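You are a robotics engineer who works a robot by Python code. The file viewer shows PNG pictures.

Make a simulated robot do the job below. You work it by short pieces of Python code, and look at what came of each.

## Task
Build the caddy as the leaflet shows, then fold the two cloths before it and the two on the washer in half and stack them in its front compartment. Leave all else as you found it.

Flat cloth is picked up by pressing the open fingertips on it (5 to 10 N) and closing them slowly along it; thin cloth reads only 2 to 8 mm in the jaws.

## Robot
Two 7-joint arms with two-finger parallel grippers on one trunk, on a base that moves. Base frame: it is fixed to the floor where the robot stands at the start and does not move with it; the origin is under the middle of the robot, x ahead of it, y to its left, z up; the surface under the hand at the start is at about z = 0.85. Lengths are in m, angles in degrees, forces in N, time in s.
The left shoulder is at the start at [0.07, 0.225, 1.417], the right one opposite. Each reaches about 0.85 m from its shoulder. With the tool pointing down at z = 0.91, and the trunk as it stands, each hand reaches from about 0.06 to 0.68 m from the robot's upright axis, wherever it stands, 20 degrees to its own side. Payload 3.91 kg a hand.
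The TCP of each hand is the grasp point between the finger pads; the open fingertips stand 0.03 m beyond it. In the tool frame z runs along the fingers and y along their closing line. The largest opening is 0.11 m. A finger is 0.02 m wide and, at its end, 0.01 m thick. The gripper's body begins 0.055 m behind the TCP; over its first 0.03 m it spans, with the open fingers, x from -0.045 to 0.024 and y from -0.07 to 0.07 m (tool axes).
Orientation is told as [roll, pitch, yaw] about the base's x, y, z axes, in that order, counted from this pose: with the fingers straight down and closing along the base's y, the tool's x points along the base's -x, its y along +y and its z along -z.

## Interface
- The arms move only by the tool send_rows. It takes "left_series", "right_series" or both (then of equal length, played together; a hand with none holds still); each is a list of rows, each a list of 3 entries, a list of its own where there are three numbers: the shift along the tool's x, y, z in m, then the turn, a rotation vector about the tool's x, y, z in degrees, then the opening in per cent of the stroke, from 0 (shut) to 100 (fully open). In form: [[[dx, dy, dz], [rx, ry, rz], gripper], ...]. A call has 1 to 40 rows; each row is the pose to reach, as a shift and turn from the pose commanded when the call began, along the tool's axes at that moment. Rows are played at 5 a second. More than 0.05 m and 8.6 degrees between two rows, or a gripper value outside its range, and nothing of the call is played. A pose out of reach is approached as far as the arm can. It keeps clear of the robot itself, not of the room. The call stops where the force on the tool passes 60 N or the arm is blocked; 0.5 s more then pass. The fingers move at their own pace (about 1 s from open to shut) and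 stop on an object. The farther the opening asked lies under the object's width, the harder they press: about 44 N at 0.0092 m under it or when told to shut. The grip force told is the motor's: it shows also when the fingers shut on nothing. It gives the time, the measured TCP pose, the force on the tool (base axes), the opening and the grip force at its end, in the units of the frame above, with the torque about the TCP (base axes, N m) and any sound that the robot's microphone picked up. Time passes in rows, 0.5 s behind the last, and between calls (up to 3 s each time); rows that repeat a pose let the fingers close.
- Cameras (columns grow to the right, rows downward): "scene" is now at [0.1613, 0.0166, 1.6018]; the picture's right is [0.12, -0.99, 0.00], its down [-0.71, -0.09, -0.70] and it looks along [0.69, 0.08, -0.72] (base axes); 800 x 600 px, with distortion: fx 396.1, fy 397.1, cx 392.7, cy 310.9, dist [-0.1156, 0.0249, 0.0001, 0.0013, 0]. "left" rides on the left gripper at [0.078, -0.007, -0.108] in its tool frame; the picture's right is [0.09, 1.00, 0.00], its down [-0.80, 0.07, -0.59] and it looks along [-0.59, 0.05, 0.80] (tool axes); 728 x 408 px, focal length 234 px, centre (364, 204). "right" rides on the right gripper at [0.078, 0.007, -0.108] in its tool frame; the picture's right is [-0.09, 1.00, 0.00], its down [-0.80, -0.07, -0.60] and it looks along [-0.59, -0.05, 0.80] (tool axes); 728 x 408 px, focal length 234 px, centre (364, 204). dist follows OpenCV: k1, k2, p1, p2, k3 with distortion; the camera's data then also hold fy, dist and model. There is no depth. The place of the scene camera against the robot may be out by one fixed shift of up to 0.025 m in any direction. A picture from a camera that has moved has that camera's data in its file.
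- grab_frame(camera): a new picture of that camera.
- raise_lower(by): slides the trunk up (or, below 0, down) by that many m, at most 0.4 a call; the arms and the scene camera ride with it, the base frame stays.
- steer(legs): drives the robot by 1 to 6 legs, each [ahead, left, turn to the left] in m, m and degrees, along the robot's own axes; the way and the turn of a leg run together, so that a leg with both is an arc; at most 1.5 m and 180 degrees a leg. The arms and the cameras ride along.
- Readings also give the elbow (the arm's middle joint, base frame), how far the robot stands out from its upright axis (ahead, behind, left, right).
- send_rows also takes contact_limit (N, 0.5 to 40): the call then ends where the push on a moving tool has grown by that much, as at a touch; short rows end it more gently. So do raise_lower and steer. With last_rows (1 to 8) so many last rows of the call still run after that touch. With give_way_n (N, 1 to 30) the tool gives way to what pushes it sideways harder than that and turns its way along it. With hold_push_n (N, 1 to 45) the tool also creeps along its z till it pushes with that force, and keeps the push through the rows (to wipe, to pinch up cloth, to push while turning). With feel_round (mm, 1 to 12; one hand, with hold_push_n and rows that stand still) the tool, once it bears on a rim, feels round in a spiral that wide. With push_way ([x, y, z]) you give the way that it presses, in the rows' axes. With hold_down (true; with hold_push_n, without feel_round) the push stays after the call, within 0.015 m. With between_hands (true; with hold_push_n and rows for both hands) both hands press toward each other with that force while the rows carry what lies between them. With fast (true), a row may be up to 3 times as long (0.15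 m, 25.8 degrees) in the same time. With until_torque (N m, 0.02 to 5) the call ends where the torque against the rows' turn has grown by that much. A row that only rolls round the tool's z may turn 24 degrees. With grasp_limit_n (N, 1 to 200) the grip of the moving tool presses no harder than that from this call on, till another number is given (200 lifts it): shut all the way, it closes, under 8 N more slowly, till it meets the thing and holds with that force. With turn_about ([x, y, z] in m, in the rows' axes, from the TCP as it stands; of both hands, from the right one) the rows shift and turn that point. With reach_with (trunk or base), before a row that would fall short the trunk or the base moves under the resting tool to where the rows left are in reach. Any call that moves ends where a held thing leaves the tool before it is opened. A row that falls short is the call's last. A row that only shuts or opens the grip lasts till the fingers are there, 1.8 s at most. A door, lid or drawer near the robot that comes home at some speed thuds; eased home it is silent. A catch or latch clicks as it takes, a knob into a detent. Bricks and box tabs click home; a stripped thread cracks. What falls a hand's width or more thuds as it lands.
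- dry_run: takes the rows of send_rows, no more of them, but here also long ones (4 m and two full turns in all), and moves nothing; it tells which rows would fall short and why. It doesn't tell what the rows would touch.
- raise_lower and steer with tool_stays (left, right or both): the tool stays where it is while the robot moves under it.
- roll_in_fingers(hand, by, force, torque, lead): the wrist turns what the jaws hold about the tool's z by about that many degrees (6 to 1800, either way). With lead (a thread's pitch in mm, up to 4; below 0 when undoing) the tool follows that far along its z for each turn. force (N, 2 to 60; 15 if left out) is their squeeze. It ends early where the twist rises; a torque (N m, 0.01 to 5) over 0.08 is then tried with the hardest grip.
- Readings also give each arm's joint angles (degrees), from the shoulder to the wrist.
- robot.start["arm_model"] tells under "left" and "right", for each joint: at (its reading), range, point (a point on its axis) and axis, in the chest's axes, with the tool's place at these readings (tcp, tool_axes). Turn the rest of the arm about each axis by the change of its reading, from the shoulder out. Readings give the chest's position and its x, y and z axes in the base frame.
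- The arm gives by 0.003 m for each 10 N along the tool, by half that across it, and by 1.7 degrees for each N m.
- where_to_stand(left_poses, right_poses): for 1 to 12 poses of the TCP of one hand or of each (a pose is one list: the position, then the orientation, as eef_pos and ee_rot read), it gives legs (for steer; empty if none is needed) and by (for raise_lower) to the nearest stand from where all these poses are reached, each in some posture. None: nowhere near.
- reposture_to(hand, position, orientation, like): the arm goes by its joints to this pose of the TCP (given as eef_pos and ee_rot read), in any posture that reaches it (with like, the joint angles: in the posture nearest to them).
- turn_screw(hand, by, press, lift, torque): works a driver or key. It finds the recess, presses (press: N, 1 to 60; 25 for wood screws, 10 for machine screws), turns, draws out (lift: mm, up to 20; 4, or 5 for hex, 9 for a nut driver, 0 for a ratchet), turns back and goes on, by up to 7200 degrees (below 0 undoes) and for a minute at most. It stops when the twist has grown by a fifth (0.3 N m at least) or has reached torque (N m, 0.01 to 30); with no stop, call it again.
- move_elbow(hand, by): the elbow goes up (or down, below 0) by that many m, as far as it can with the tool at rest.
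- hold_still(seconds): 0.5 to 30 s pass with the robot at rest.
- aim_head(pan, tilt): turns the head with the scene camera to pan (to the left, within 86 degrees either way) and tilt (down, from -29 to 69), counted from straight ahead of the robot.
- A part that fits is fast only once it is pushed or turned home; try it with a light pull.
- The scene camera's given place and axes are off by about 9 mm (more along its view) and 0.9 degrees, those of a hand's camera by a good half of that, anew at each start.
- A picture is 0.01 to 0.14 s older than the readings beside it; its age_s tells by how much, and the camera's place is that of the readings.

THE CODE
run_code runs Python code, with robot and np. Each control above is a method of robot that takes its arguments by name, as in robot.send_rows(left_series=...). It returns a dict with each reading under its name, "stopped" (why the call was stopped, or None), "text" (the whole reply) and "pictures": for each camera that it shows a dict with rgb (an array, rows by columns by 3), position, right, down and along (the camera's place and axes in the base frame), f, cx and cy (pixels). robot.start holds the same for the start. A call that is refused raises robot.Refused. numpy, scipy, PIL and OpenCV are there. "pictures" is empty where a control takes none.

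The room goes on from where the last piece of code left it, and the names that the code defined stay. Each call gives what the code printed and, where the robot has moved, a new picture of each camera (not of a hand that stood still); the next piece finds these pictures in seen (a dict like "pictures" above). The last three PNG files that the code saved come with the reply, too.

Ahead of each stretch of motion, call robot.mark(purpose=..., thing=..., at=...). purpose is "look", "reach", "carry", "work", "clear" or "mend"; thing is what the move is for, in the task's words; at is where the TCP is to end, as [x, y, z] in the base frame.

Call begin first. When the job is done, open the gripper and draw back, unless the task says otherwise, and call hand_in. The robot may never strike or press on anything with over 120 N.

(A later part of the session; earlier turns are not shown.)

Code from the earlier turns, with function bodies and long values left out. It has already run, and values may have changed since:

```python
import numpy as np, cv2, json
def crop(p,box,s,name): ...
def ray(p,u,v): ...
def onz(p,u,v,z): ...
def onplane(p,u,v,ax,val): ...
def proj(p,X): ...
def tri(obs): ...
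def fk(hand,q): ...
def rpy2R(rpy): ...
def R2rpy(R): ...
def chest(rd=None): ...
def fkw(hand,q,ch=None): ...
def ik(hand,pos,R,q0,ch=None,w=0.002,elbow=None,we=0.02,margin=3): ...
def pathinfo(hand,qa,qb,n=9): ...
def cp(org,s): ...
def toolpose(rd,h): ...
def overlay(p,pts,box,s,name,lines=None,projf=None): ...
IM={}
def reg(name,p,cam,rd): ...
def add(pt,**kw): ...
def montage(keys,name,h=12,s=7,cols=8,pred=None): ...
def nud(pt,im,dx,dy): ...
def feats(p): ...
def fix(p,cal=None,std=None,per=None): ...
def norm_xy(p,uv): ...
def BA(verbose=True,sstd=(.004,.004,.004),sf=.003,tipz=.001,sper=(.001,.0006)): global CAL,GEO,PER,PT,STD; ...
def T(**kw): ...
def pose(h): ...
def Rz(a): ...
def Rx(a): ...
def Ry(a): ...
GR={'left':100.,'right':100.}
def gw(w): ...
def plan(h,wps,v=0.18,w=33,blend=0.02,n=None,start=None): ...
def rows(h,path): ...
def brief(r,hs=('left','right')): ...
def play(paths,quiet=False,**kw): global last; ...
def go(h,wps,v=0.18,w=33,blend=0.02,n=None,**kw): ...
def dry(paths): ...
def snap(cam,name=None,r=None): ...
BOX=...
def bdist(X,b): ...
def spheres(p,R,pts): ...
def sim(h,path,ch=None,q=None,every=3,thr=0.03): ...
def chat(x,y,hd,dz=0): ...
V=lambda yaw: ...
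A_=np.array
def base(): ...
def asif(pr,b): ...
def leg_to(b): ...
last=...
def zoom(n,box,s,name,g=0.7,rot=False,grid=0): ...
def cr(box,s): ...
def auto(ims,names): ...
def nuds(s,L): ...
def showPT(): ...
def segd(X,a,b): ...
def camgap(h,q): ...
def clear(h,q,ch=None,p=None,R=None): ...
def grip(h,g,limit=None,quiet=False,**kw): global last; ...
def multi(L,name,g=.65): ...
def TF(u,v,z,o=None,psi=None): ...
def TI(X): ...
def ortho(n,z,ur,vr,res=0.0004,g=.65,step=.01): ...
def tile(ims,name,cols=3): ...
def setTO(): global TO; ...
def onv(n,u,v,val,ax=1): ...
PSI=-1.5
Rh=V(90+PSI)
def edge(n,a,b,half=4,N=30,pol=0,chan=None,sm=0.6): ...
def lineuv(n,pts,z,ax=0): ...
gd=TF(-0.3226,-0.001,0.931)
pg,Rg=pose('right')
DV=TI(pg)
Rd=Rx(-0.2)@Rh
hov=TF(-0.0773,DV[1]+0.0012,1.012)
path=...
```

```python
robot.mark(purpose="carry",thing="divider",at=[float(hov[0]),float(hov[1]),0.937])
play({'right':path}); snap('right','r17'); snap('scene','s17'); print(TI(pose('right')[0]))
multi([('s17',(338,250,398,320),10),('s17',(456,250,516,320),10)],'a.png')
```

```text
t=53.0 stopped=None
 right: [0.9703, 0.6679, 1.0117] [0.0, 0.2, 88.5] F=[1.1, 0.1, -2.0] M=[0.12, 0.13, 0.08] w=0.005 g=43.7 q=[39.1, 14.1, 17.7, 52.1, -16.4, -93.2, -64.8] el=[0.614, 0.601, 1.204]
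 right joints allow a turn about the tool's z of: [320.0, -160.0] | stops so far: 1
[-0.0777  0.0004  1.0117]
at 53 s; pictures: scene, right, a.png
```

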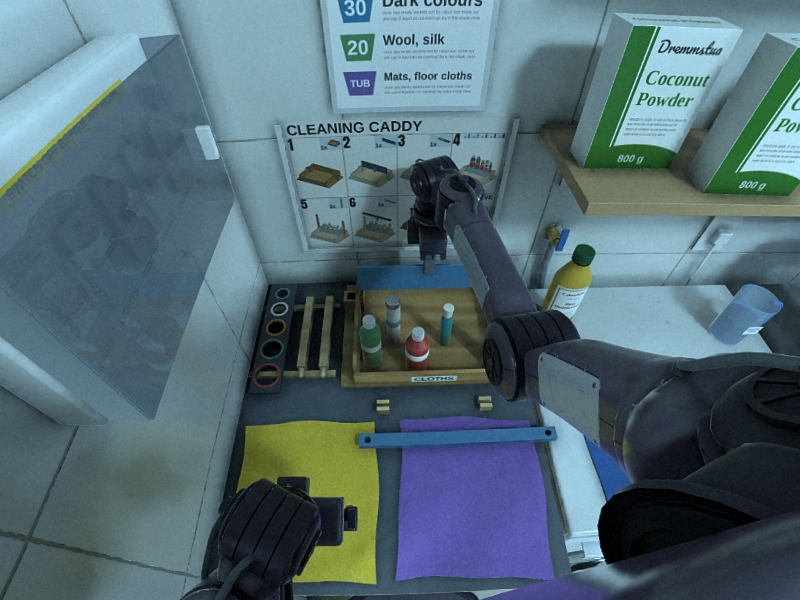

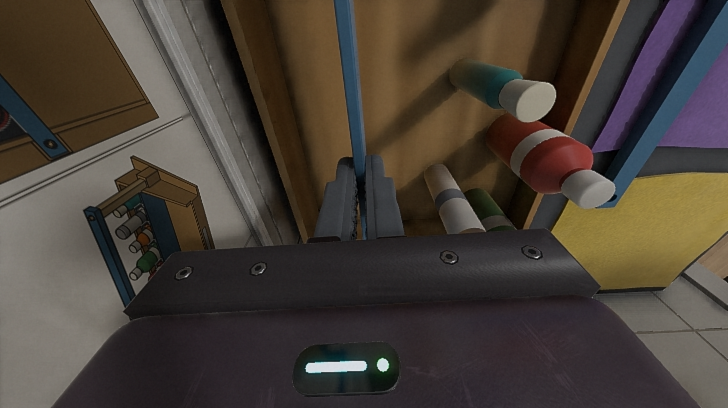

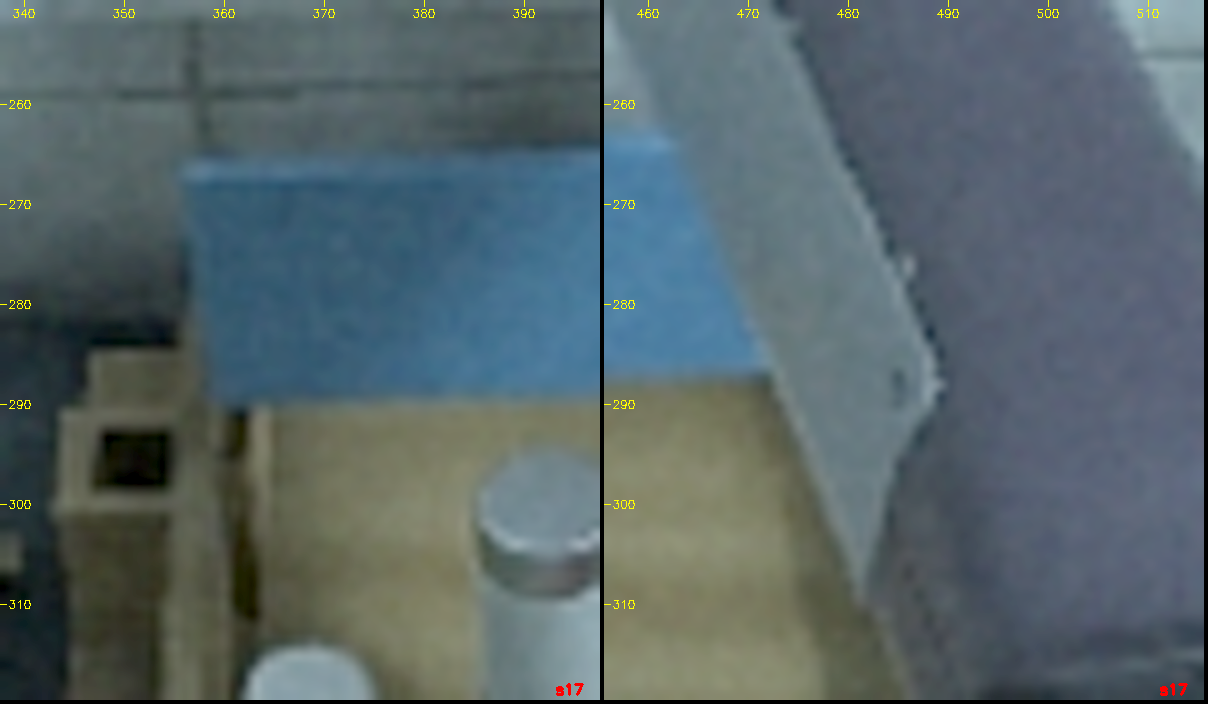

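```python
e=edge('s17',(356.3,269),(358.6,288),half=2.5,N=12,chan=[-1,0,1]); P=A_([onv('s17',u,v,-0.0807,0) for u,v in e]); print(P[:,1].round(4),P[[0,-1],2])
e=edge('s17',(366,289.8),(468,287),half=2.5,N=10,chan=[-1,0,1]); P=A_([onv('s17',u,v,-0.0807,0) for u,v in e]); print(P[:,1].round(3),P[:,2].round(4))
for n in('s13','s17'):
  print(n,'outer',lineuv(n,edge(n,(354.4,303),(352.7,355),half=1.8,N=20),.922,1))
  print(n,'inner',lineuv(n,edge(n,(358.2,303),(357,325),half=1.8,N=20),.922,1))
print('R outer',lineuv('s13',edge('s13',(492.5,266),(497.5,284),half=1.8,N=20),.922,1))
print('R inner',lineuv('s13',edge('s13',(489.5,268),(503,318),half=1.8,N=20),.922,1))
tile([ortho('r17',.922,(-.12,.02),(-.1,.16),.0003,g=.5),ortho('r9',.922,(-.12,.02),(-.1,.16),.0003,g=.5)],'a.png',1)
tile([ortho('s17',.922,(-.14,.01),(.12,.19),.0002,g=.6),ortho('s13',.922,(-.14,.01),(.12,.19),.0002,g=.6),ortho('s13',.922,(-.14,.01),(-.19,-.12),.0002,g=.6),ortho('r8',.922,(-.14,.01),(.12,.19),.0002,g=.6)],'b.png',4)
```

```text
[0.1497 0.1497 0.1499 0.1501 0.1497 0.1497 0.1492 0.149  0.149  0.149  0.149  0.1492] [0.9932 0.935 ]
[ 0.133  0.108  0.083  0.059  0.034  0.009 -0.016 -0.04  -0.065 -0.09 ] [0.928  0.9287 0.9282 0.9283 0.9291 0.9286 0.9291 0.9299 0.9295 0.93  ]
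s13 outer at0 0.1578 mid 0.1570 slope 0.26 deg rms 0.0001 range -0.244..-0.113
s13 inner at0 0.1547 mid 0.1498 slope 1.86 deg rms 0.0002 range -0.172..-0.113
s17 outer at0 0.1578 mid 0.1567 slope 0.37 deg rms 0.0001 range -0.243..-0.112
s17 inner at0 0.1556 mid 0.1495 slope 2.37 deg rms 0.0001 range -0.171..-0.112
R outer at0 -0.1581 mid -0.1583 slope 0.31 deg rms 0.0001 range -0.068..-0.011
R inner at0 -0.1507 mid -0.1510 slope 0.16 deg rms 0.0002 range -0.164..-0.017
at 53 s; pictures: a.png, b.png
```

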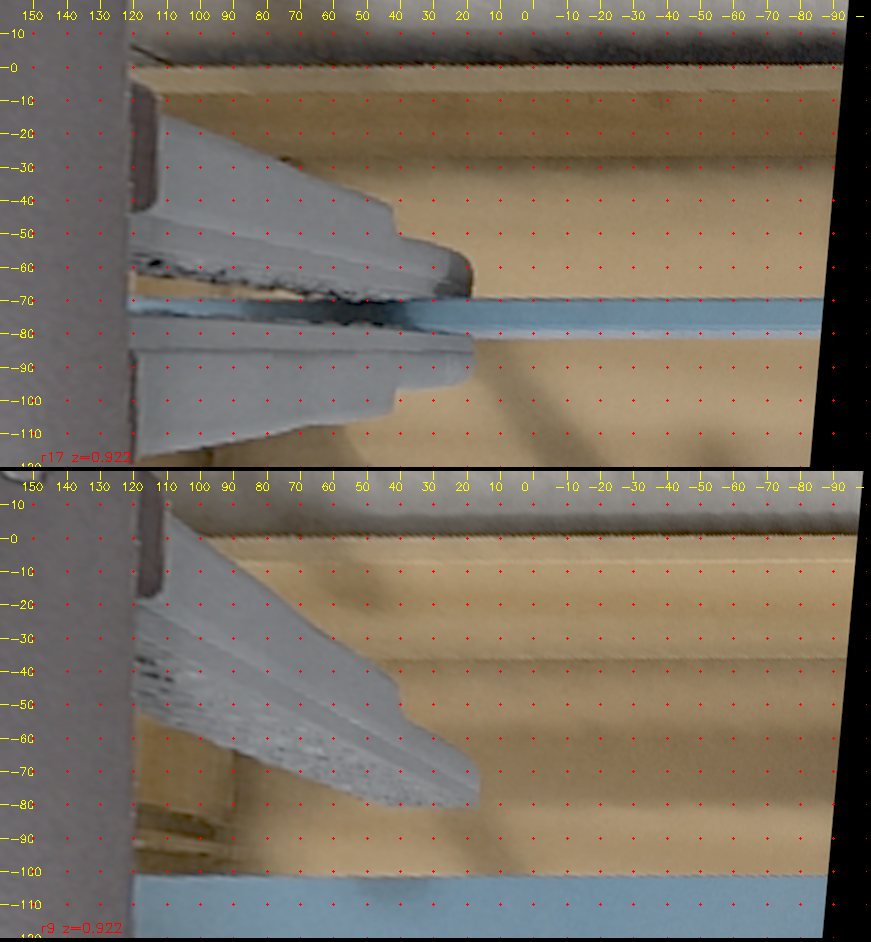

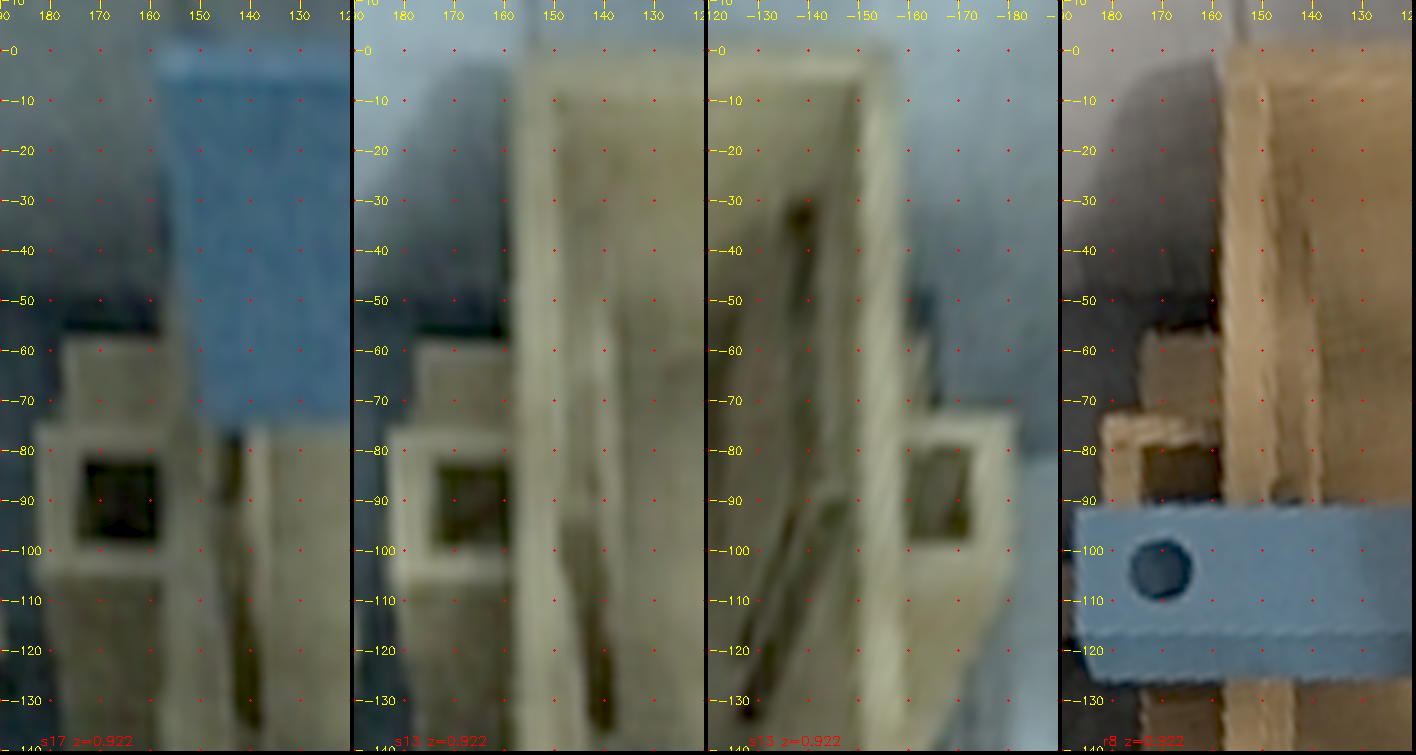

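```python
robot.mark(purpose="work",thing="divider",at=[float(x) for x in TF(-0.0774,-0.0005,0.937)])
Rd=pose('right')[1]
r=go('right',[(TF(-0.0774,-0.0005,1.007),Rx(-.1)@Rh,None),(TF(-0.0774,-0.0005,0.932),Rx(-.1)@Rh,None)],n=14,blend=.002,contact_limit=8); print(TI(pose('right')[0]))
snap('right','r18'); snap('scene','s18'); zoom('s18',(335,235,525,340),6,'a.png')
```

```text
t=56.8 stopped=stopped in row 13 (right hand): the force on the tool changed by as much as was asked; the commanded pose now lies on the row's line, as far along as the tool got
 right: [0.9724, 0.6663, 0.9433] [0.1, 0.1, 88.4] F=[0.1, 0.2, -0.8] M=[0.11, -0.04, 0.15] w=0.005 g=44.0 q=[41.6, 16.2, 13.8, 36.6, -14.4, -80.2, -65.4] el=[0.625, 0.597, 1.215]
 right joints allow a turn about the tool's z of: [300.0, -140.0] | stops so far: 1 | stopped in row 13 (right hand): the force on the tool changed by as much as was asked; the commanded pose now lies on the row's line, as far along as the tool got
[-0.0756 -0.0011  0.9433]
at 57 s; pictures: scene, right, a.png
```

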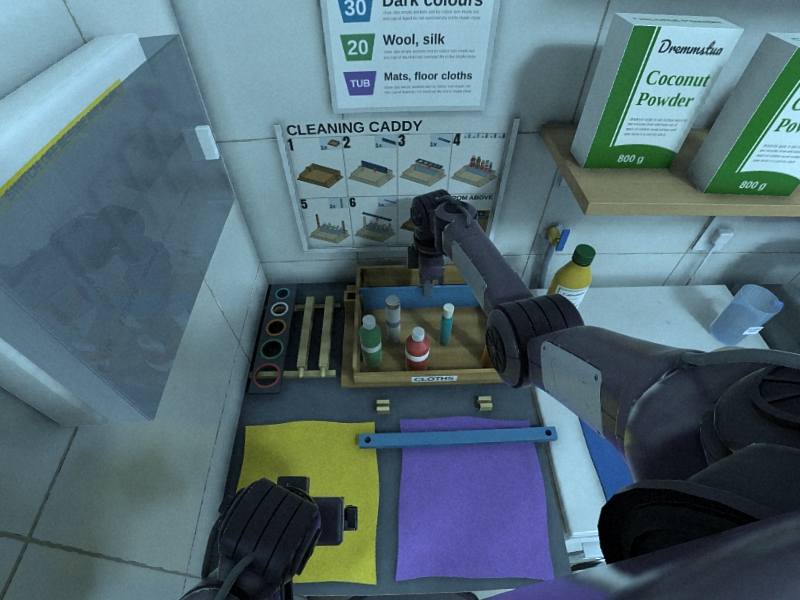

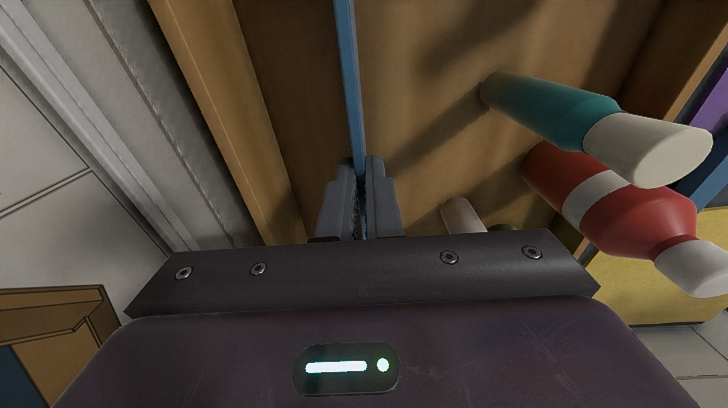

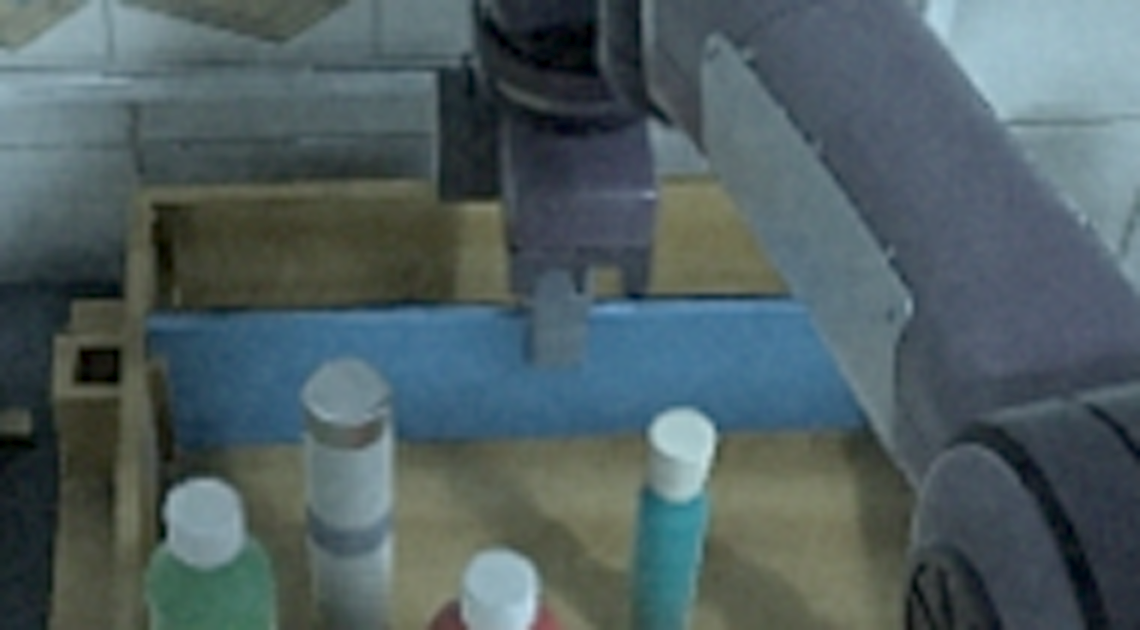

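```python
p,R=pose('right')
robot.mark(purpose="work",thing="divider",at=[float(p[0]),float(p[1]),0.937])
r=go('right',[(p+[0,0,-.016],R,None)],n=8,blend=.0005,contact_limit=30); print(TI(pose('right')[0]))
snap('right','r19'); snap('scene','s19'); zoom('s19',(335,235,525,340),6,'a.png')
```

```text
t=58.5 stopped=None
 right: [0.9715, 0.6665, 0.9432] [0.0, 0.1, 88.5] F=[-4.5, -3.5, 28.1] M=[0.08, 0.28, 0.31] w=0.005 g=44.2 q=[43.9, 16.7, 12.7, 32.2, -13.6, -78.2, -66.0] el=[0.633, 0.599, 1.224]
 right joints allow a turn about the tool's z of: [290.0, -130.0] | stops so far: 1
[-0.0765 -0.0009  0.9432]
at 59 s; pictures: scene, left, a.png
```

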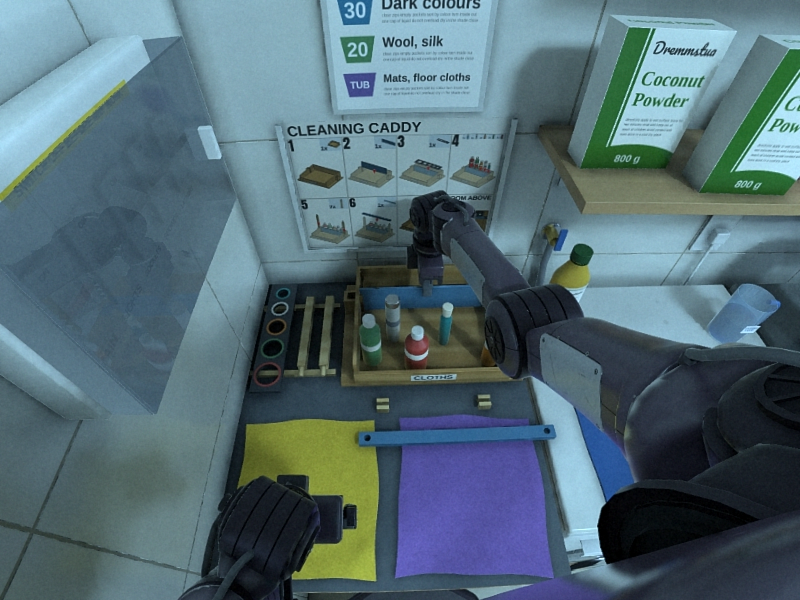

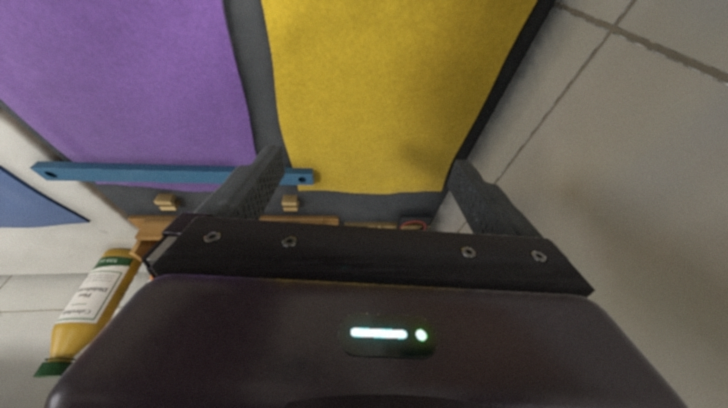

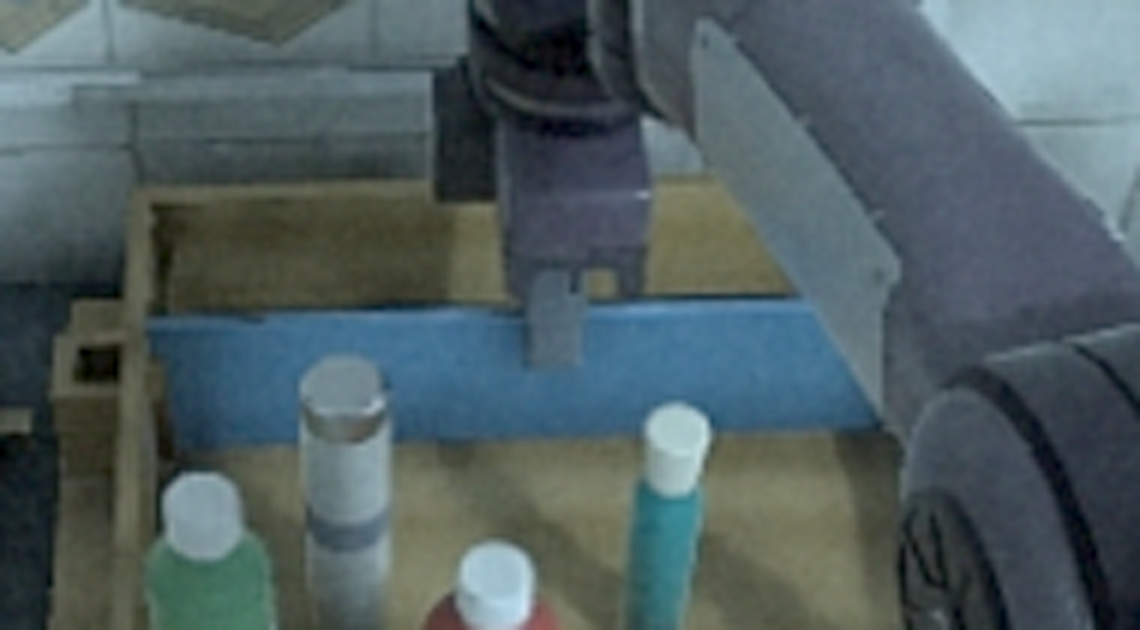

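```python
def sect(n,u0,z0,vr,half=4,N=25,pol=0,chan=None):
    """rays (in the u-z section) to an edge that runs along v"""
    f=fix(IM[n]); a,b=proj(f,[TF(u0,vr[0],z0),TF(u0,vr[1],z0)]); e=edge(n,a,b,half=half,N=N,pol=pol,chan=chan)
    U=A_([TI(onz(f,u,v,z0))[0] for u,v in e]); o=TI(f['position']); return (o[0],o[2]),(float(np.median(U)),z0),float(np.median(np.abs(U-np.median(U))))
def meet(L):
    A=np.zeros((2,2));b=np.zeros(2);Ms=[]
    for o,p,_ in L:
        d=A_(p)-A_(o);d/=np.linalg.norm(d);M=np.eye(2)-np.outer(d,d);A+=M;b+=M@A_(o);Ms.append((M,A_(o)))
    X=np.linalg.solve(A,b); return X,[round(float(np.linalg.norm(M@(X-o))),4) for M,o in Ms],[round(l[2],4) for l in L]
print('floor/back',meet([sect(n,-.0075,.859,(-.07,.03)) for n in('r9','r11','r12','r17','r18','r8')]+[sect('s13',-.0075,.859,(-.07,.07),half=2)]))
print('back top outer',meet([sect(n,.0005,.922,(-.07,.02),half=2) for n in('r9','r11','r12','r17','r18')]+[sect('r8',.0005,.922,(-.1,.02),half=2),sect('r5',.0005,.922,(-.14,-.08),half=1.5),sect('s13',.0005,.922,(-.07,.07),half=2)]))
e=edge('s19',(408,308.5),(440,307.7),half=2.5,N=8,chan=[-1,0,1]); P=A_([onv('s19',u,v,-0.0800,0) for u,v in e]); print('div bottom',P[:,2].round(4))
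e=edge('s18',(408,308.5),(440,307.7),half=2.5,N=8,chan=[-1,0,1]); P=A_([onv('s18',u,v,-0.0800,0) for u,v in e]); print('div bottom',P[:,2].round(4))
multi([('r5',(300,0,380,60),9),('r17',(20,140,230,330),4)],'a.png')
```

```text
floor/back (array([-0.009 ,  0.8632]), [0.0002, 0.0005, 0.0005, 0.0004, 0.0, 0.0002, 0.0002], [0.0001, 0.0001, 0.0002, 0.0001, 0.0001, 0.0002, 0.0003])
back top outer (array([0.0011, 0.9203]), [0.0004, 0.0002, 0.0002, 0.0, 0.0001, 0.0014, 0.0001, 0.0019], [0.0001, 0.0001, 0.0001, 0.0001, 0.0001, 0.0003, 0.0016, 0.0023])
div bottom [0.8603 0.8607 0.8603 0.8607 0.8607 0.8603 0.8607 0.8614]
div bottom [0.8626 0.8622 0.8622 0.8622 0.8619 0.8619 0.8634 0.8645]
at 59 s; pictures: a.png
```

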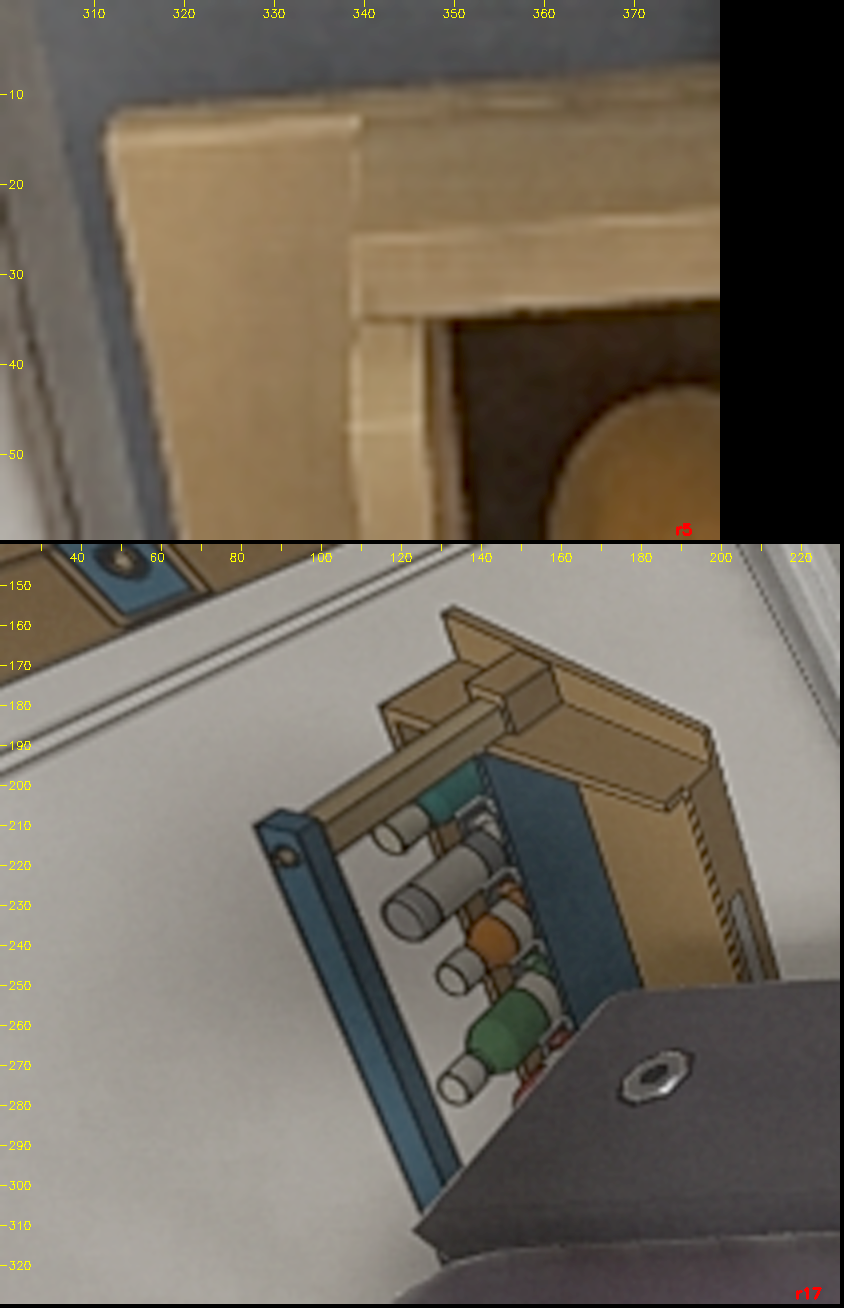

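```python
BA(verbose=False)
tile([ortho(n,.865,(-.31,.04),(.18,.40),.00045,g=.55,step=.02) for n in('s13','r8','s5')],'a.png',3)
tile([ortho(n,.865,(-.24,-.08),(.29,.39),.0002,g=.55) for n in('s13','r8')],'b.png',3)
```

```text
cost 153.67861476958822 tool [ 1.3  0.8 -0.5  1.7  0.7 -1.   0.1  0.2 -0.6  0.7  0.6 -1.1  0.3 -0.5 -0.5  0.7  0.   0.4 -0.3 -0.5  0.2 -0.6 -0.4 -0.7  0.1  0.1 -0.3  0.5 -0.
  0.1 -0.1 -0.6]
scene [-1.13 -0.35  0.78] [-0.0051  0.0001  0.0244  0.0017 -0.0027  0.0034 -0.0008]
left [ 0.13 -0.37  0.29] [-0.0014  0.0072  0.006  -0.0016]
right [-0.06  0.51  0.05] [0.0002 0.0013 0.0096 0.0011]
[ 0.0091  0.055   0.0301  0.0231 -0.0628  0.0245  0.0448] {0: array([-0.0015,  0.0012, -0.0007]), 1: array([0., 0., 0.]), 2: array([-0.001 ,  0.0005, -0.0005]), 3: array([-0.0016,  0.0009, -0.0003])}
at 59 s; pictures: a.png, b.png
```

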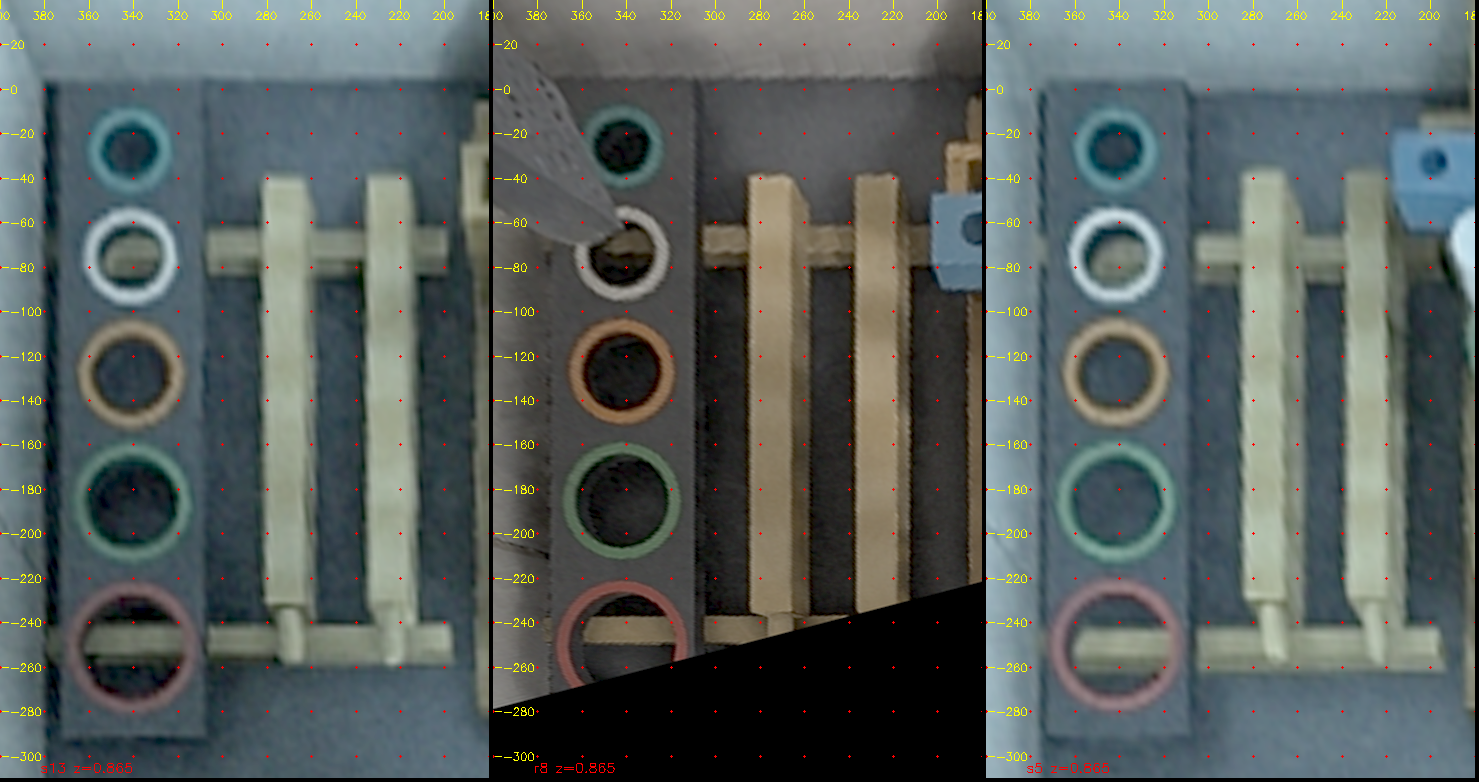

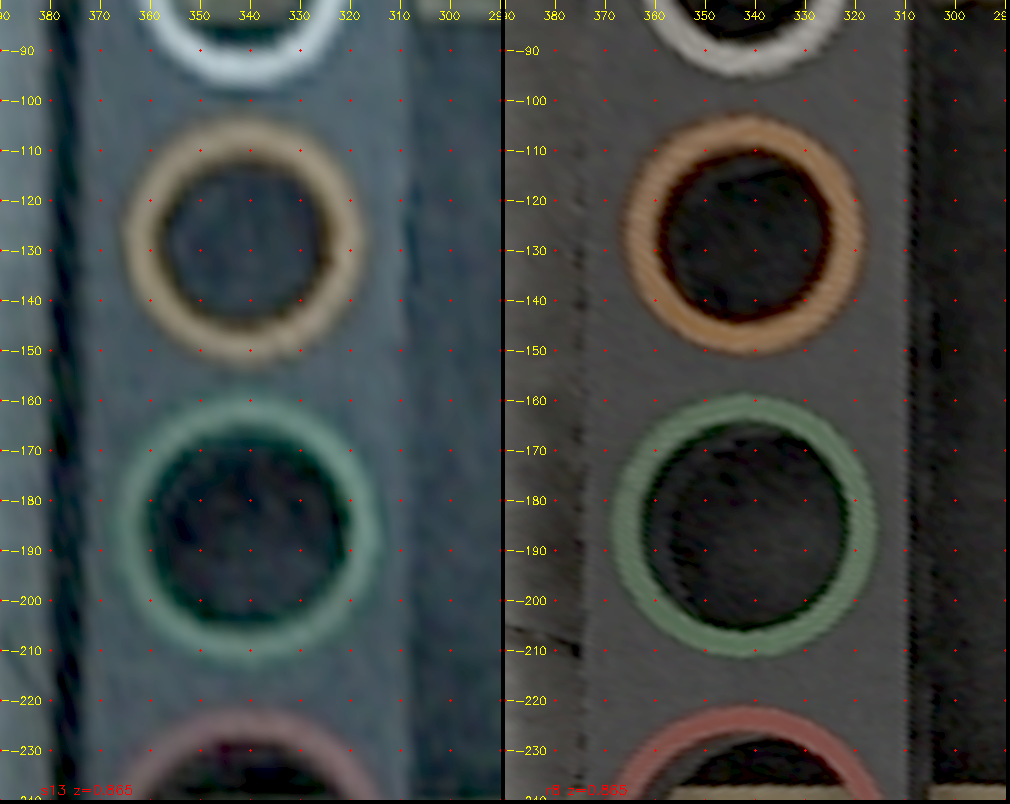

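```python
LEAN=17
Rk=Rz(PSI)@Rx(LEAN)@V(90)
gk=TF(-0.1552,0.3418-0.0215*np.tan(np.radians(LEAN)),0.885); print(gk)
p,R=pose('right')
pa=plan('right',[(p+[0,0,.09],R,None),([0.93,0.76,1.11],Ry(-8)@Rz(PSI)@Rx(8)@V(90),gw(.046)),([0.90,0.925,1.17],Rk,gw(.046))],blend=.025)
q=sim('right',pa,every=3)
Ll=([0.60,0.875,1.15],Rx(3)@Ry(-62)@V(0),100)
pl=plan('left',[Ll]); ql=sim('left',pl,every=3)
dry({'right':pa,'left':pl})
c,A=chest(); chL=(c-[0,0,.21],A)
pb=plan('right',[(gk+[0,0,.05],Rk,None),(gk,Rk,None)],start=(A_([0.90,0.925,.96]),Rk))
sim('right',pb,chL,q,every=1); sim('left',[(A_(Ll[0])-[0,0,.21],Ll[1])],chL,ql,thr=.08)
```

```text
[0.9016 1.0046 0.885 ]
0 [0.971 0.667 0.947] [ 45.  17.  12.  31. -13. -78. -66.] el [0.63 0.6  1.23]  {'bwall': 0.013, 'bottles': 0.012}
3 [0.968 0.674 1.031] [ 41.  14.  18.  52. -17. -94. -64.] el [0.61 0.6  1.21]  {'bwall': 0.017}
6 [0.937 0.746 1.098] [  36.    4.   19.   73.  -16. -101.  -61.] el [0.58 0.64 1.19]  {}
9 [0.915 0.84  1.139] [  42.   -4.   15.   71.  -13. -104.  -57.] el [0.58 0.69 1.21]  {}
12 [0.901 0.922 1.169] [  50.   -9.   14.   62.   -9. -103.  -53.] el [0.59 0.73 1.24]  {'fuse': 0.004}
13 [0.9   0.925 1.17 ] [  50.  -10.   14.   62.   -9. -103.  -53.] el [0.59 0.73 1.24]  {'fuse': 0.001}
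0 [0.499 0.881 1.042] [  1.  20. -57. 125.   4. -97.  25.] el [0.15 1.04 1.13]  {'cam': 0.021}
3 [0.535 0.879 1.08 ] [ 13.  28. -66. 129.   4. -85.  36.] el [0.17 1.1  1.15]  {'lwall': 0.005}
6 [0.576 0.876 1.124] [ 48.  35. -97. 130.  20. -74.  52.] el [0.26 1.19 1.24]  {'lwall': -0.048, 'fuse': 0.015}
9 [0.6   0.875 1.15 ] [  70.   27. -121.  127.   46.  -70.   53.] el [0.34 1.19 1.32]  {'lwall': -0.06, 'fuse': 0.015}
every row is in reach
0 [0.9   0.93  0.958] [  51.  -10.   14.   61.   -9. -102.  -53.] el [0.59 0.73 1.04]  {'bottles': 0.026}
1 [0.901 0.955 0.951] [ 53. -10.  12.  55.  -8. -98. -52.] el [0.59 0.73 1.05]  {'bottles': 0.024}
2 [0.901 0.987 0.939] [ 57. -11.  10.  45.  -6. -92. -50.] el [0.6  0.74 1.06]  {}
3 [0.902 1.004 0.915] [ 60. -11.  10.  37.  -5. -87. -50.] el [0.6  0.74 1.08]  {'lwall': 0.026}
4 [0.902 1.005 0.89 ] [ 59. -10.   9.  33.  -5. -83. -51.] el [0.6  0.74 1.07]  {'lwall': 0.025}
5 [0.902 1.005 0.885] [ 59. -10.   9.  32.  -5. -82. -51.] el [0.61 0.74 1.07]  {'lwall': 0.025}
0 [0.6   0.875 0.94 ] [  71.   27. -121.  127.   46.  -70.   53.] el [0.34 1.19 1.11]  {'table': 0.041, 'lwall': -0.06, 'cam': 0.063}
at 59 s; pictures: scene
```

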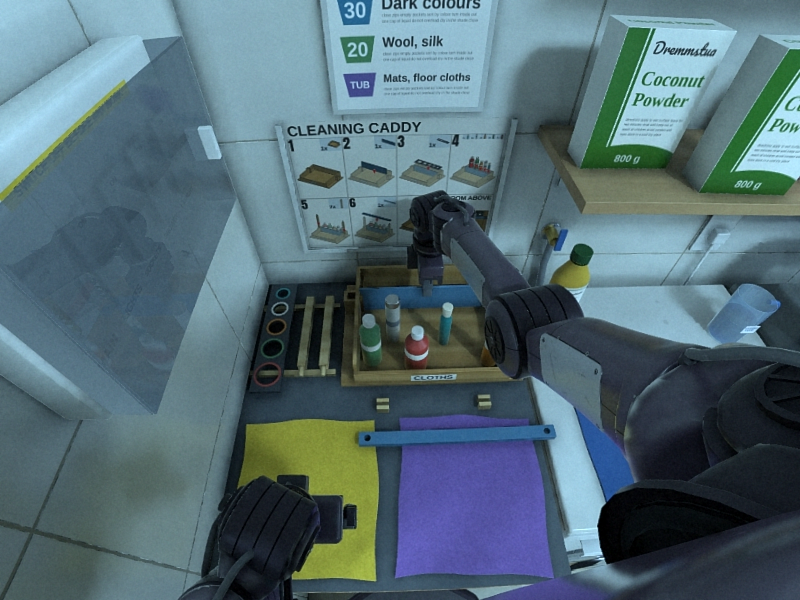

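```python
def jpath(h,dq,n):
    q0=A_(last[h+'_joint angles']); p0,R0_=pose(h); pm,Rm,_=fkw(h,q0); out=[]
    for t in np.linspace(0,1,n+1)[1:]:
        s=t*t*(3-2*t); p_,R_,_=fkw(h,q0+s*A_(dq)); out.append((p_-pm+p0,R_@Rm.T@R0_,GR[h]))
    return out
pl=jpath('left',[0,0,0,0,0,55,0],13); ql=sim('left',pl,every=4,thr=.05)
hi=A_([0.90,0.875,1.185])
pa=plan('right',[(p+[0,0,.09],R,None),([0.93,0.75,1.11],Ry(-8)@Rz(PSI)@Rx(8)@V(90),gw(.046)),(hi,Rk,gw(.046))],blend=.025)
q=sim('right',pa,every=3,thr=.05); dry({'right':pa,'left':pl})
chL=(c-[0,0,.20],A)
sim('left',[(pl[-1][0]-[0,0,.2],pl[-1][1])],chL,ql,thr=.08)
pb=plan('right',[(gk+[0,-.01,.05],Rk,None),(gk,Rk,None)],start=(hi-[0,0,.2],Rk)); sim('right',pb,chL,q,every=1)
```

```text
0 [0.499 0.88  1.04 ] [  1.  20. -56. 124.   4. -96.  24.] el [0.15 1.04 1.13]  {'lwall': 0.045, 'cam': 0.022}
4 [0.546 0.853 1.06 ] [  0.  19. -56. 124.   3. -79.  24.] el [0.15 1.04 1.13]  {'lwall': 0.048, 'cam': 0.043}
8 [0.595 0.818 1.113] [ -1.  19. -54. 124.   1. -55.  24.] el [0.14 1.03 1.13]  {}
12 [0.61  0.803 1.148] [ -1.  19. -54. 124.   0. -42.  24.] el [0.14 1.03 1.13]  {}
0 [0.971 0.667 0.947] [ 45.  17.  12.  31. -13. -78. -66.] el [0.63 0.6  1.23]  {'bwall': 0.013, 'bottles': 0.012}
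3 [0.968 0.673 1.031] [ 41.  14.  18.  52. -17. -94. -64.] el [0.61 0.6  1.21]  {'bwall': 0.017}
6 [0.935 0.741 1.101] [  36.    3.   20.   74.  -16. -102.  -62.] el [0.58 0.64 1.19]  {'cam': 0.042}
9 [0.911 0.828 1.157] [  43.   -5.   18.   74.  -13. -108.  -58.] el [0.58 0.69 1.21]  {'cam': 0.034}
12 [0.9   0.875 1.185] [  47.   -9.   18.   71.  -11. -109.  -56.] el [0.58 0.72 1.23]  {'cam': 0.031}
left hand would fall short: row 11 (row 11: the arm would meet the other arm; short by 0.007 m and 2.0 degrees; another posture of the arm reaches the last pose; with reach_with the robot looks for a place from which the rows are in reach)
0 [0.61  0.803 0.948] [ -1.  19. -54. 124.   0. -42.  24.] el [0.14 1.03 0.93]  {'table': 0.039, 'lwall': 0.052, 'cam': 0.07}
0 [0.9   0.879 0.983] [  48.   -9.   18.   70.  -10. -109.  -56.] el [0.58 0.72 1.03]  {}
1 [0.9   0.898 0.975] [  48.   -9.   16.   67.  -10. -106.  -55.] el [0.58 0.72 1.03]  {}
2 [0.901 0.929 0.963] [  50.  -10.   14.   60.   -9. -101.  -53.] el [0.59 0.73 1.04]  {'bottles': 0.03}
3 [0.901 0.958 0.95 ] [ 53. -10.  12.  53.  -7. -97. -52.] el [0.59 0.73 1.06]  {'bottles': 0.026}
4 [0.901 0.985 0.935] [ 56. -10.  10.  45.  -6. -91. -51.] el [0.6  0.74 1.07]  {}
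5 [0.902 0.999 0.909] [ 58. -10.  10.  37.  -5. -85. -51.] el [0.6  0.74 1.08]  {'lwall': 0.03}
6 [0.902 1.004 0.889] [ 59. -10.  10.  32.  -5. -81. -51.] el [0.61 0.74 1.08]  {'lwall': 0.025}
7 [0.902 1.005 0.885] [ 60. -10.  10.  30.  -5. -80. -51.] el [0.61 0.74 1.09]  {'lwall': 0.025}
at 59 s; pictures: scene
```

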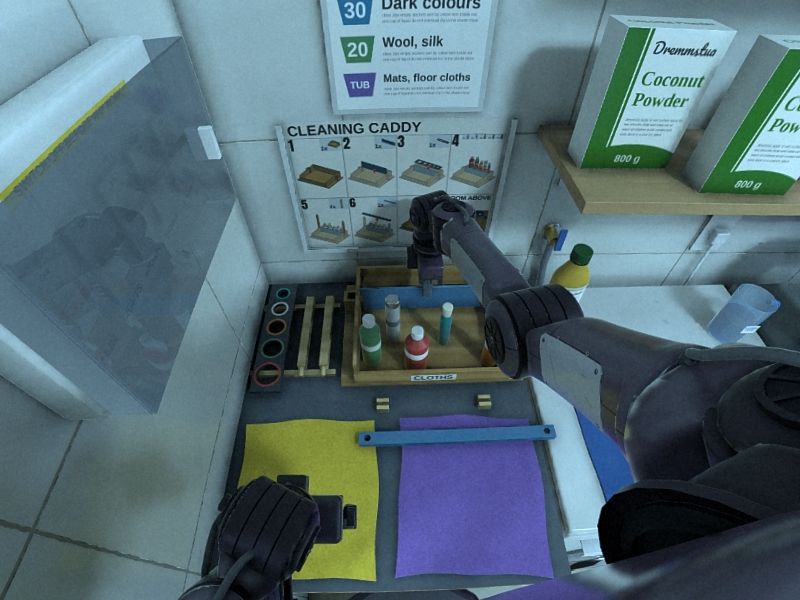

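```python
for dq in([-3,-8,22,0,0,52,-20],[-6,-12,26,0,0,52,-24]):
    pl=jpath('left',dq,13); ql=sim('left',pl,every=12,thr=.07); print(R2rpy(pl[-1][1]))
    pb0=plan('right',[(gk+[0,-.01,.25],Rk,None)],start=pa[-1][:2])
    dry({'right':pa,'left':pl})
    sim('left',[(pl[-1][0]-[0,0,.2],pl[-1][1])],chL,ql,thr=.08)
```

```text
0 [0.501 0.881 1.041] [  1.  20. -56. 124.   4. -96.  24.] el [0.15 1.04 1.13]  {'lwall': 0.045, 'fuse': 0.062, 'cam': 0.021}
12 [0.667 0.954 1.202] [  3.  18. -39. 124.   4. -46.  13.] el [0.16 1.05 1.13]  {'lwall': 0.004, 'fuse': -0.048, 'cam': 0.069}
[  6.9699 -71.2969  -8.2407]
every row is in reach
0 [0.667 0.954 1.002] [  3.  18. -39. 124.   4. -46.  13.] el [0.16 1.05 0.93]  {'table': 0.08, 'lwall': 0.004, 'cam': 0.069}
0 [0.501 0.881 1.041] [  1.  20. -56. 124.   4. -96.  24.] el [0.15 1.04 1.13]  {'lwall': 0.045, 'fuse': 0.062, 'cam': 0.021}
12 [0.667 0.973 1.201] [  2.  17. -36. 124.   5. -46.  12.] el [0.16 1.04 1.13]  {'lwall': 0.008, 'fuse': -0.048, 'cam': 0.069}
[  4.9284 -71.2361  -3.4559]
every row is in reach
0 [0.667 0.973 1.001] [  2.  17. -36. 124.   5. -46.  12.] el [0.16 1.04 0.93]  {'table': 0.079, 'lwall': 0.008, 'cam': 0.069}
at 59 s; pictures: scene
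```

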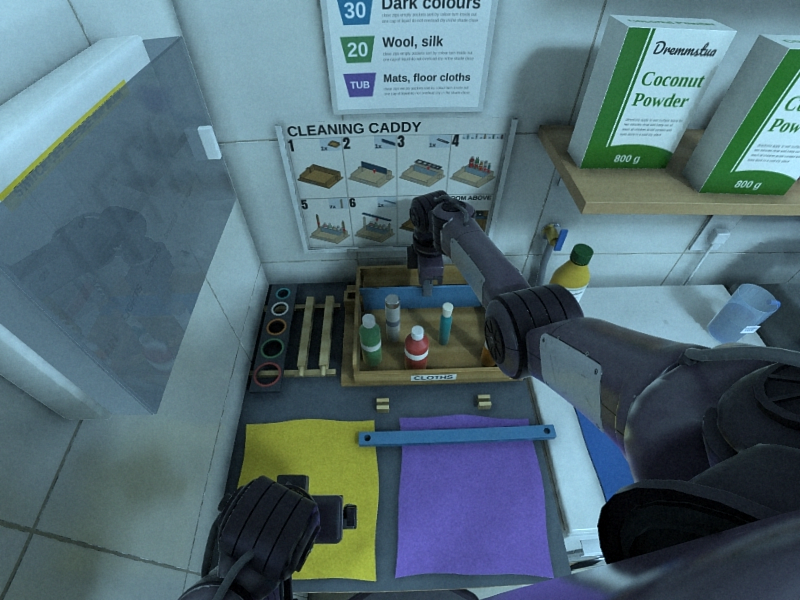

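```python
qL0=A_(last['left_joint angles']); chH=(c,A)
Rposes=[(A_([60,-10,10,30,-5,-80,-51.]),chL),(A_([48,-9,18,70,-10,-109,-56.]),chL),(A_([20,-10,10,90,-5,-90,-20.]),chH)]
RS=[spheres(*fkw('right',q_,ch_)) for q_,ch_ in Rposes]
def score(q):
    m=1
    for ch_ in(chH,chL):
        p_,R_,pts=fkw('left',q,ch_); C,r_=spheres(p_,R_,pts); C=np.vstack([C,[p_+R_@[0,y,.03] for y in(-.065,.065)]]); r_=np.r_[r_,0.01,0.01]
        m=min(m,*[(bdist(C,b)-r_).min() for b in BOX.values()])
        for (C2,r2),(_,c2_) in zip(RS,Rposes):
            if c2_ is ch_: m=min(m,(np.linalg.norm(C[:,None]-C2[None],axis=2)-r_[:,None]-r2[None]).min()-.03)
    p_,R_,pts,_=fk('left',q); C,r_=spheres(p_,R_,pts); tr=np.sqrt((C[6:,0]/.16)**2+(C[6:,1]/.17)**2); m=min(m,((tr-1)*.16-r_[6:]).min()+.01)
    return m
from scipy.optimize import minimize
best=minimize(lambda x:-min(score(qL0+np.r_[x[:4],0,x[4],0]),.06)+1e-6*np.sum(x**2),[-20,0,5,5,45],method='Nelder-Mead',options=dict(maxfev=600,initial_simplex=A_([-20,0,5,5,45])+np.vstack([np.zeros(5),8*np.eye(5)])))
dq=np.r_[best.x[:4],0,best.x[4],0]; print(dq,score(qL0+dq))
pl=jpath('left',dq,12); ql=sim('left',pl,every=4,thr=.07); print(R2rpy(pl[-1][1])); dry({'right':pa,'left':pl})
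```

```text
[-7.6983 10.0568 11.981  15.4827  0.     20.9927  0.    ] 0.0360769981143904
0 [0.497 0.882 1.041] [  1.  20. -56. 125.   4. -97.  24.] el [0.15 1.04 1.13]  {'lwall': 0.045, 'fuse': 0.063, 'cam': 0.021}
4 [0.509 0.899 1.066] [ -2.  24. -52. 130.   5. -89.  23.] el [0.13 1.05 1.14]  {'lwall': 0.042, 'fuse': 0.05, 'cam': 0.03}
8 [0.521 0.92  1.11 ] [ -7.  27. -46. 137.   6. -80.  21.] el [0.1  1.06 1.14]  {'lwall': 0.04, 'fuse': 0.032, 'cam': 0.042}
11 [0.523 0.926 1.127] [ -9.  28. -44. 140.   6. -76.  20.] el [0.09 1.06 1.15]  {'lwall': 0.041, 'fuse': 0.033, 'cam': 0.046}
[ -2.2359 -40.0556   3.5742]
every row is in reach
at 59 s; pictures: scene
```

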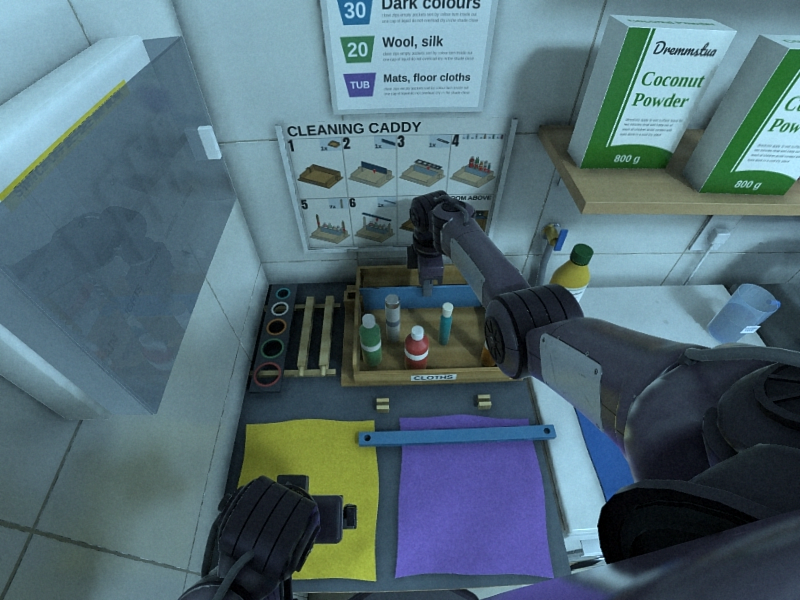

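```python
robot.mark(purpose="clear",thing="divider",at=[float(p[0]),float(p[1]),1.03])
last=robot.send_rows(right_series=[[[0,0,-0.0155],[0,0,0],0.],[[0,0,-0.0155],[0,0,0],gw(.03)]]); GR['right']=gw(.03); brief(last,('right',))
p,R=pose('right')
pa=plan('right',[(p+[0,0,.09],R,None),([0.93,0.75,1.11],Ry(-8)@Rz(PSI)@Rx(8)@V(90),gw(.046)),(hi,Rk,gw(.046))],blend=.025)
pl=jpath('left',dq*.88,12)
robot.mark(purpose="reach",thing="bottle rack",at=[float(x) for x in gk])
if last['right_width']>0.02:
    play({'right':pa,'left':pl}); snap('right','r20'); snap('scene','s20')
```

```text
t=59.7 stopped=None
 right: [0.971, 0.6667, 0.9424] [0.1, 0.1, 88.5] F=[0.4, 1.6, 0.7] M=[-0.29, 0.03, 0.12] w=0.03 g=0.1 q=[41.2, 16.1, 13.8, 37.1, -14.8, -80.3, -65.0] el=[0.624, 0.597, 1.213]
 right joints allow a turn about the tool's z of: [300.0, -140.0] | stops so far: 1
t=63.6 stopped=None
 right: [0.9003, 0.8749, 1.1847] [-0.1, -16.8, 88.5] F=[1.8, 1.0, 1.2] M=[-0.17, 0.01, 0.16] w=0.0442 g=0.2 q=[46.3, -9.5, 19.2, 74.0, -13.9, -110.8, -54.3] el=[0.58, 0.723, 1.225]
 left: [0.524, 0.9199, 1.1132] [-1.8, -36.9, 3.0] F=[1.2, -0.8, -0.4] M=[-0.06, 0.13, 0.17] w=0.1099 g=0.2 q=[-4.1, 30.3, -49.3, 138.8, 6.9, -79.1, 24.4] el=[0.106, 1.079, 1.15]
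 left joints allow a turn about the tool's z of: [260.0, -30.0] | right joints allow a turn about the tool's z of: [20.0, -150.0] | stops so far: 1
at 64 s; pictures: scene, right, left
```

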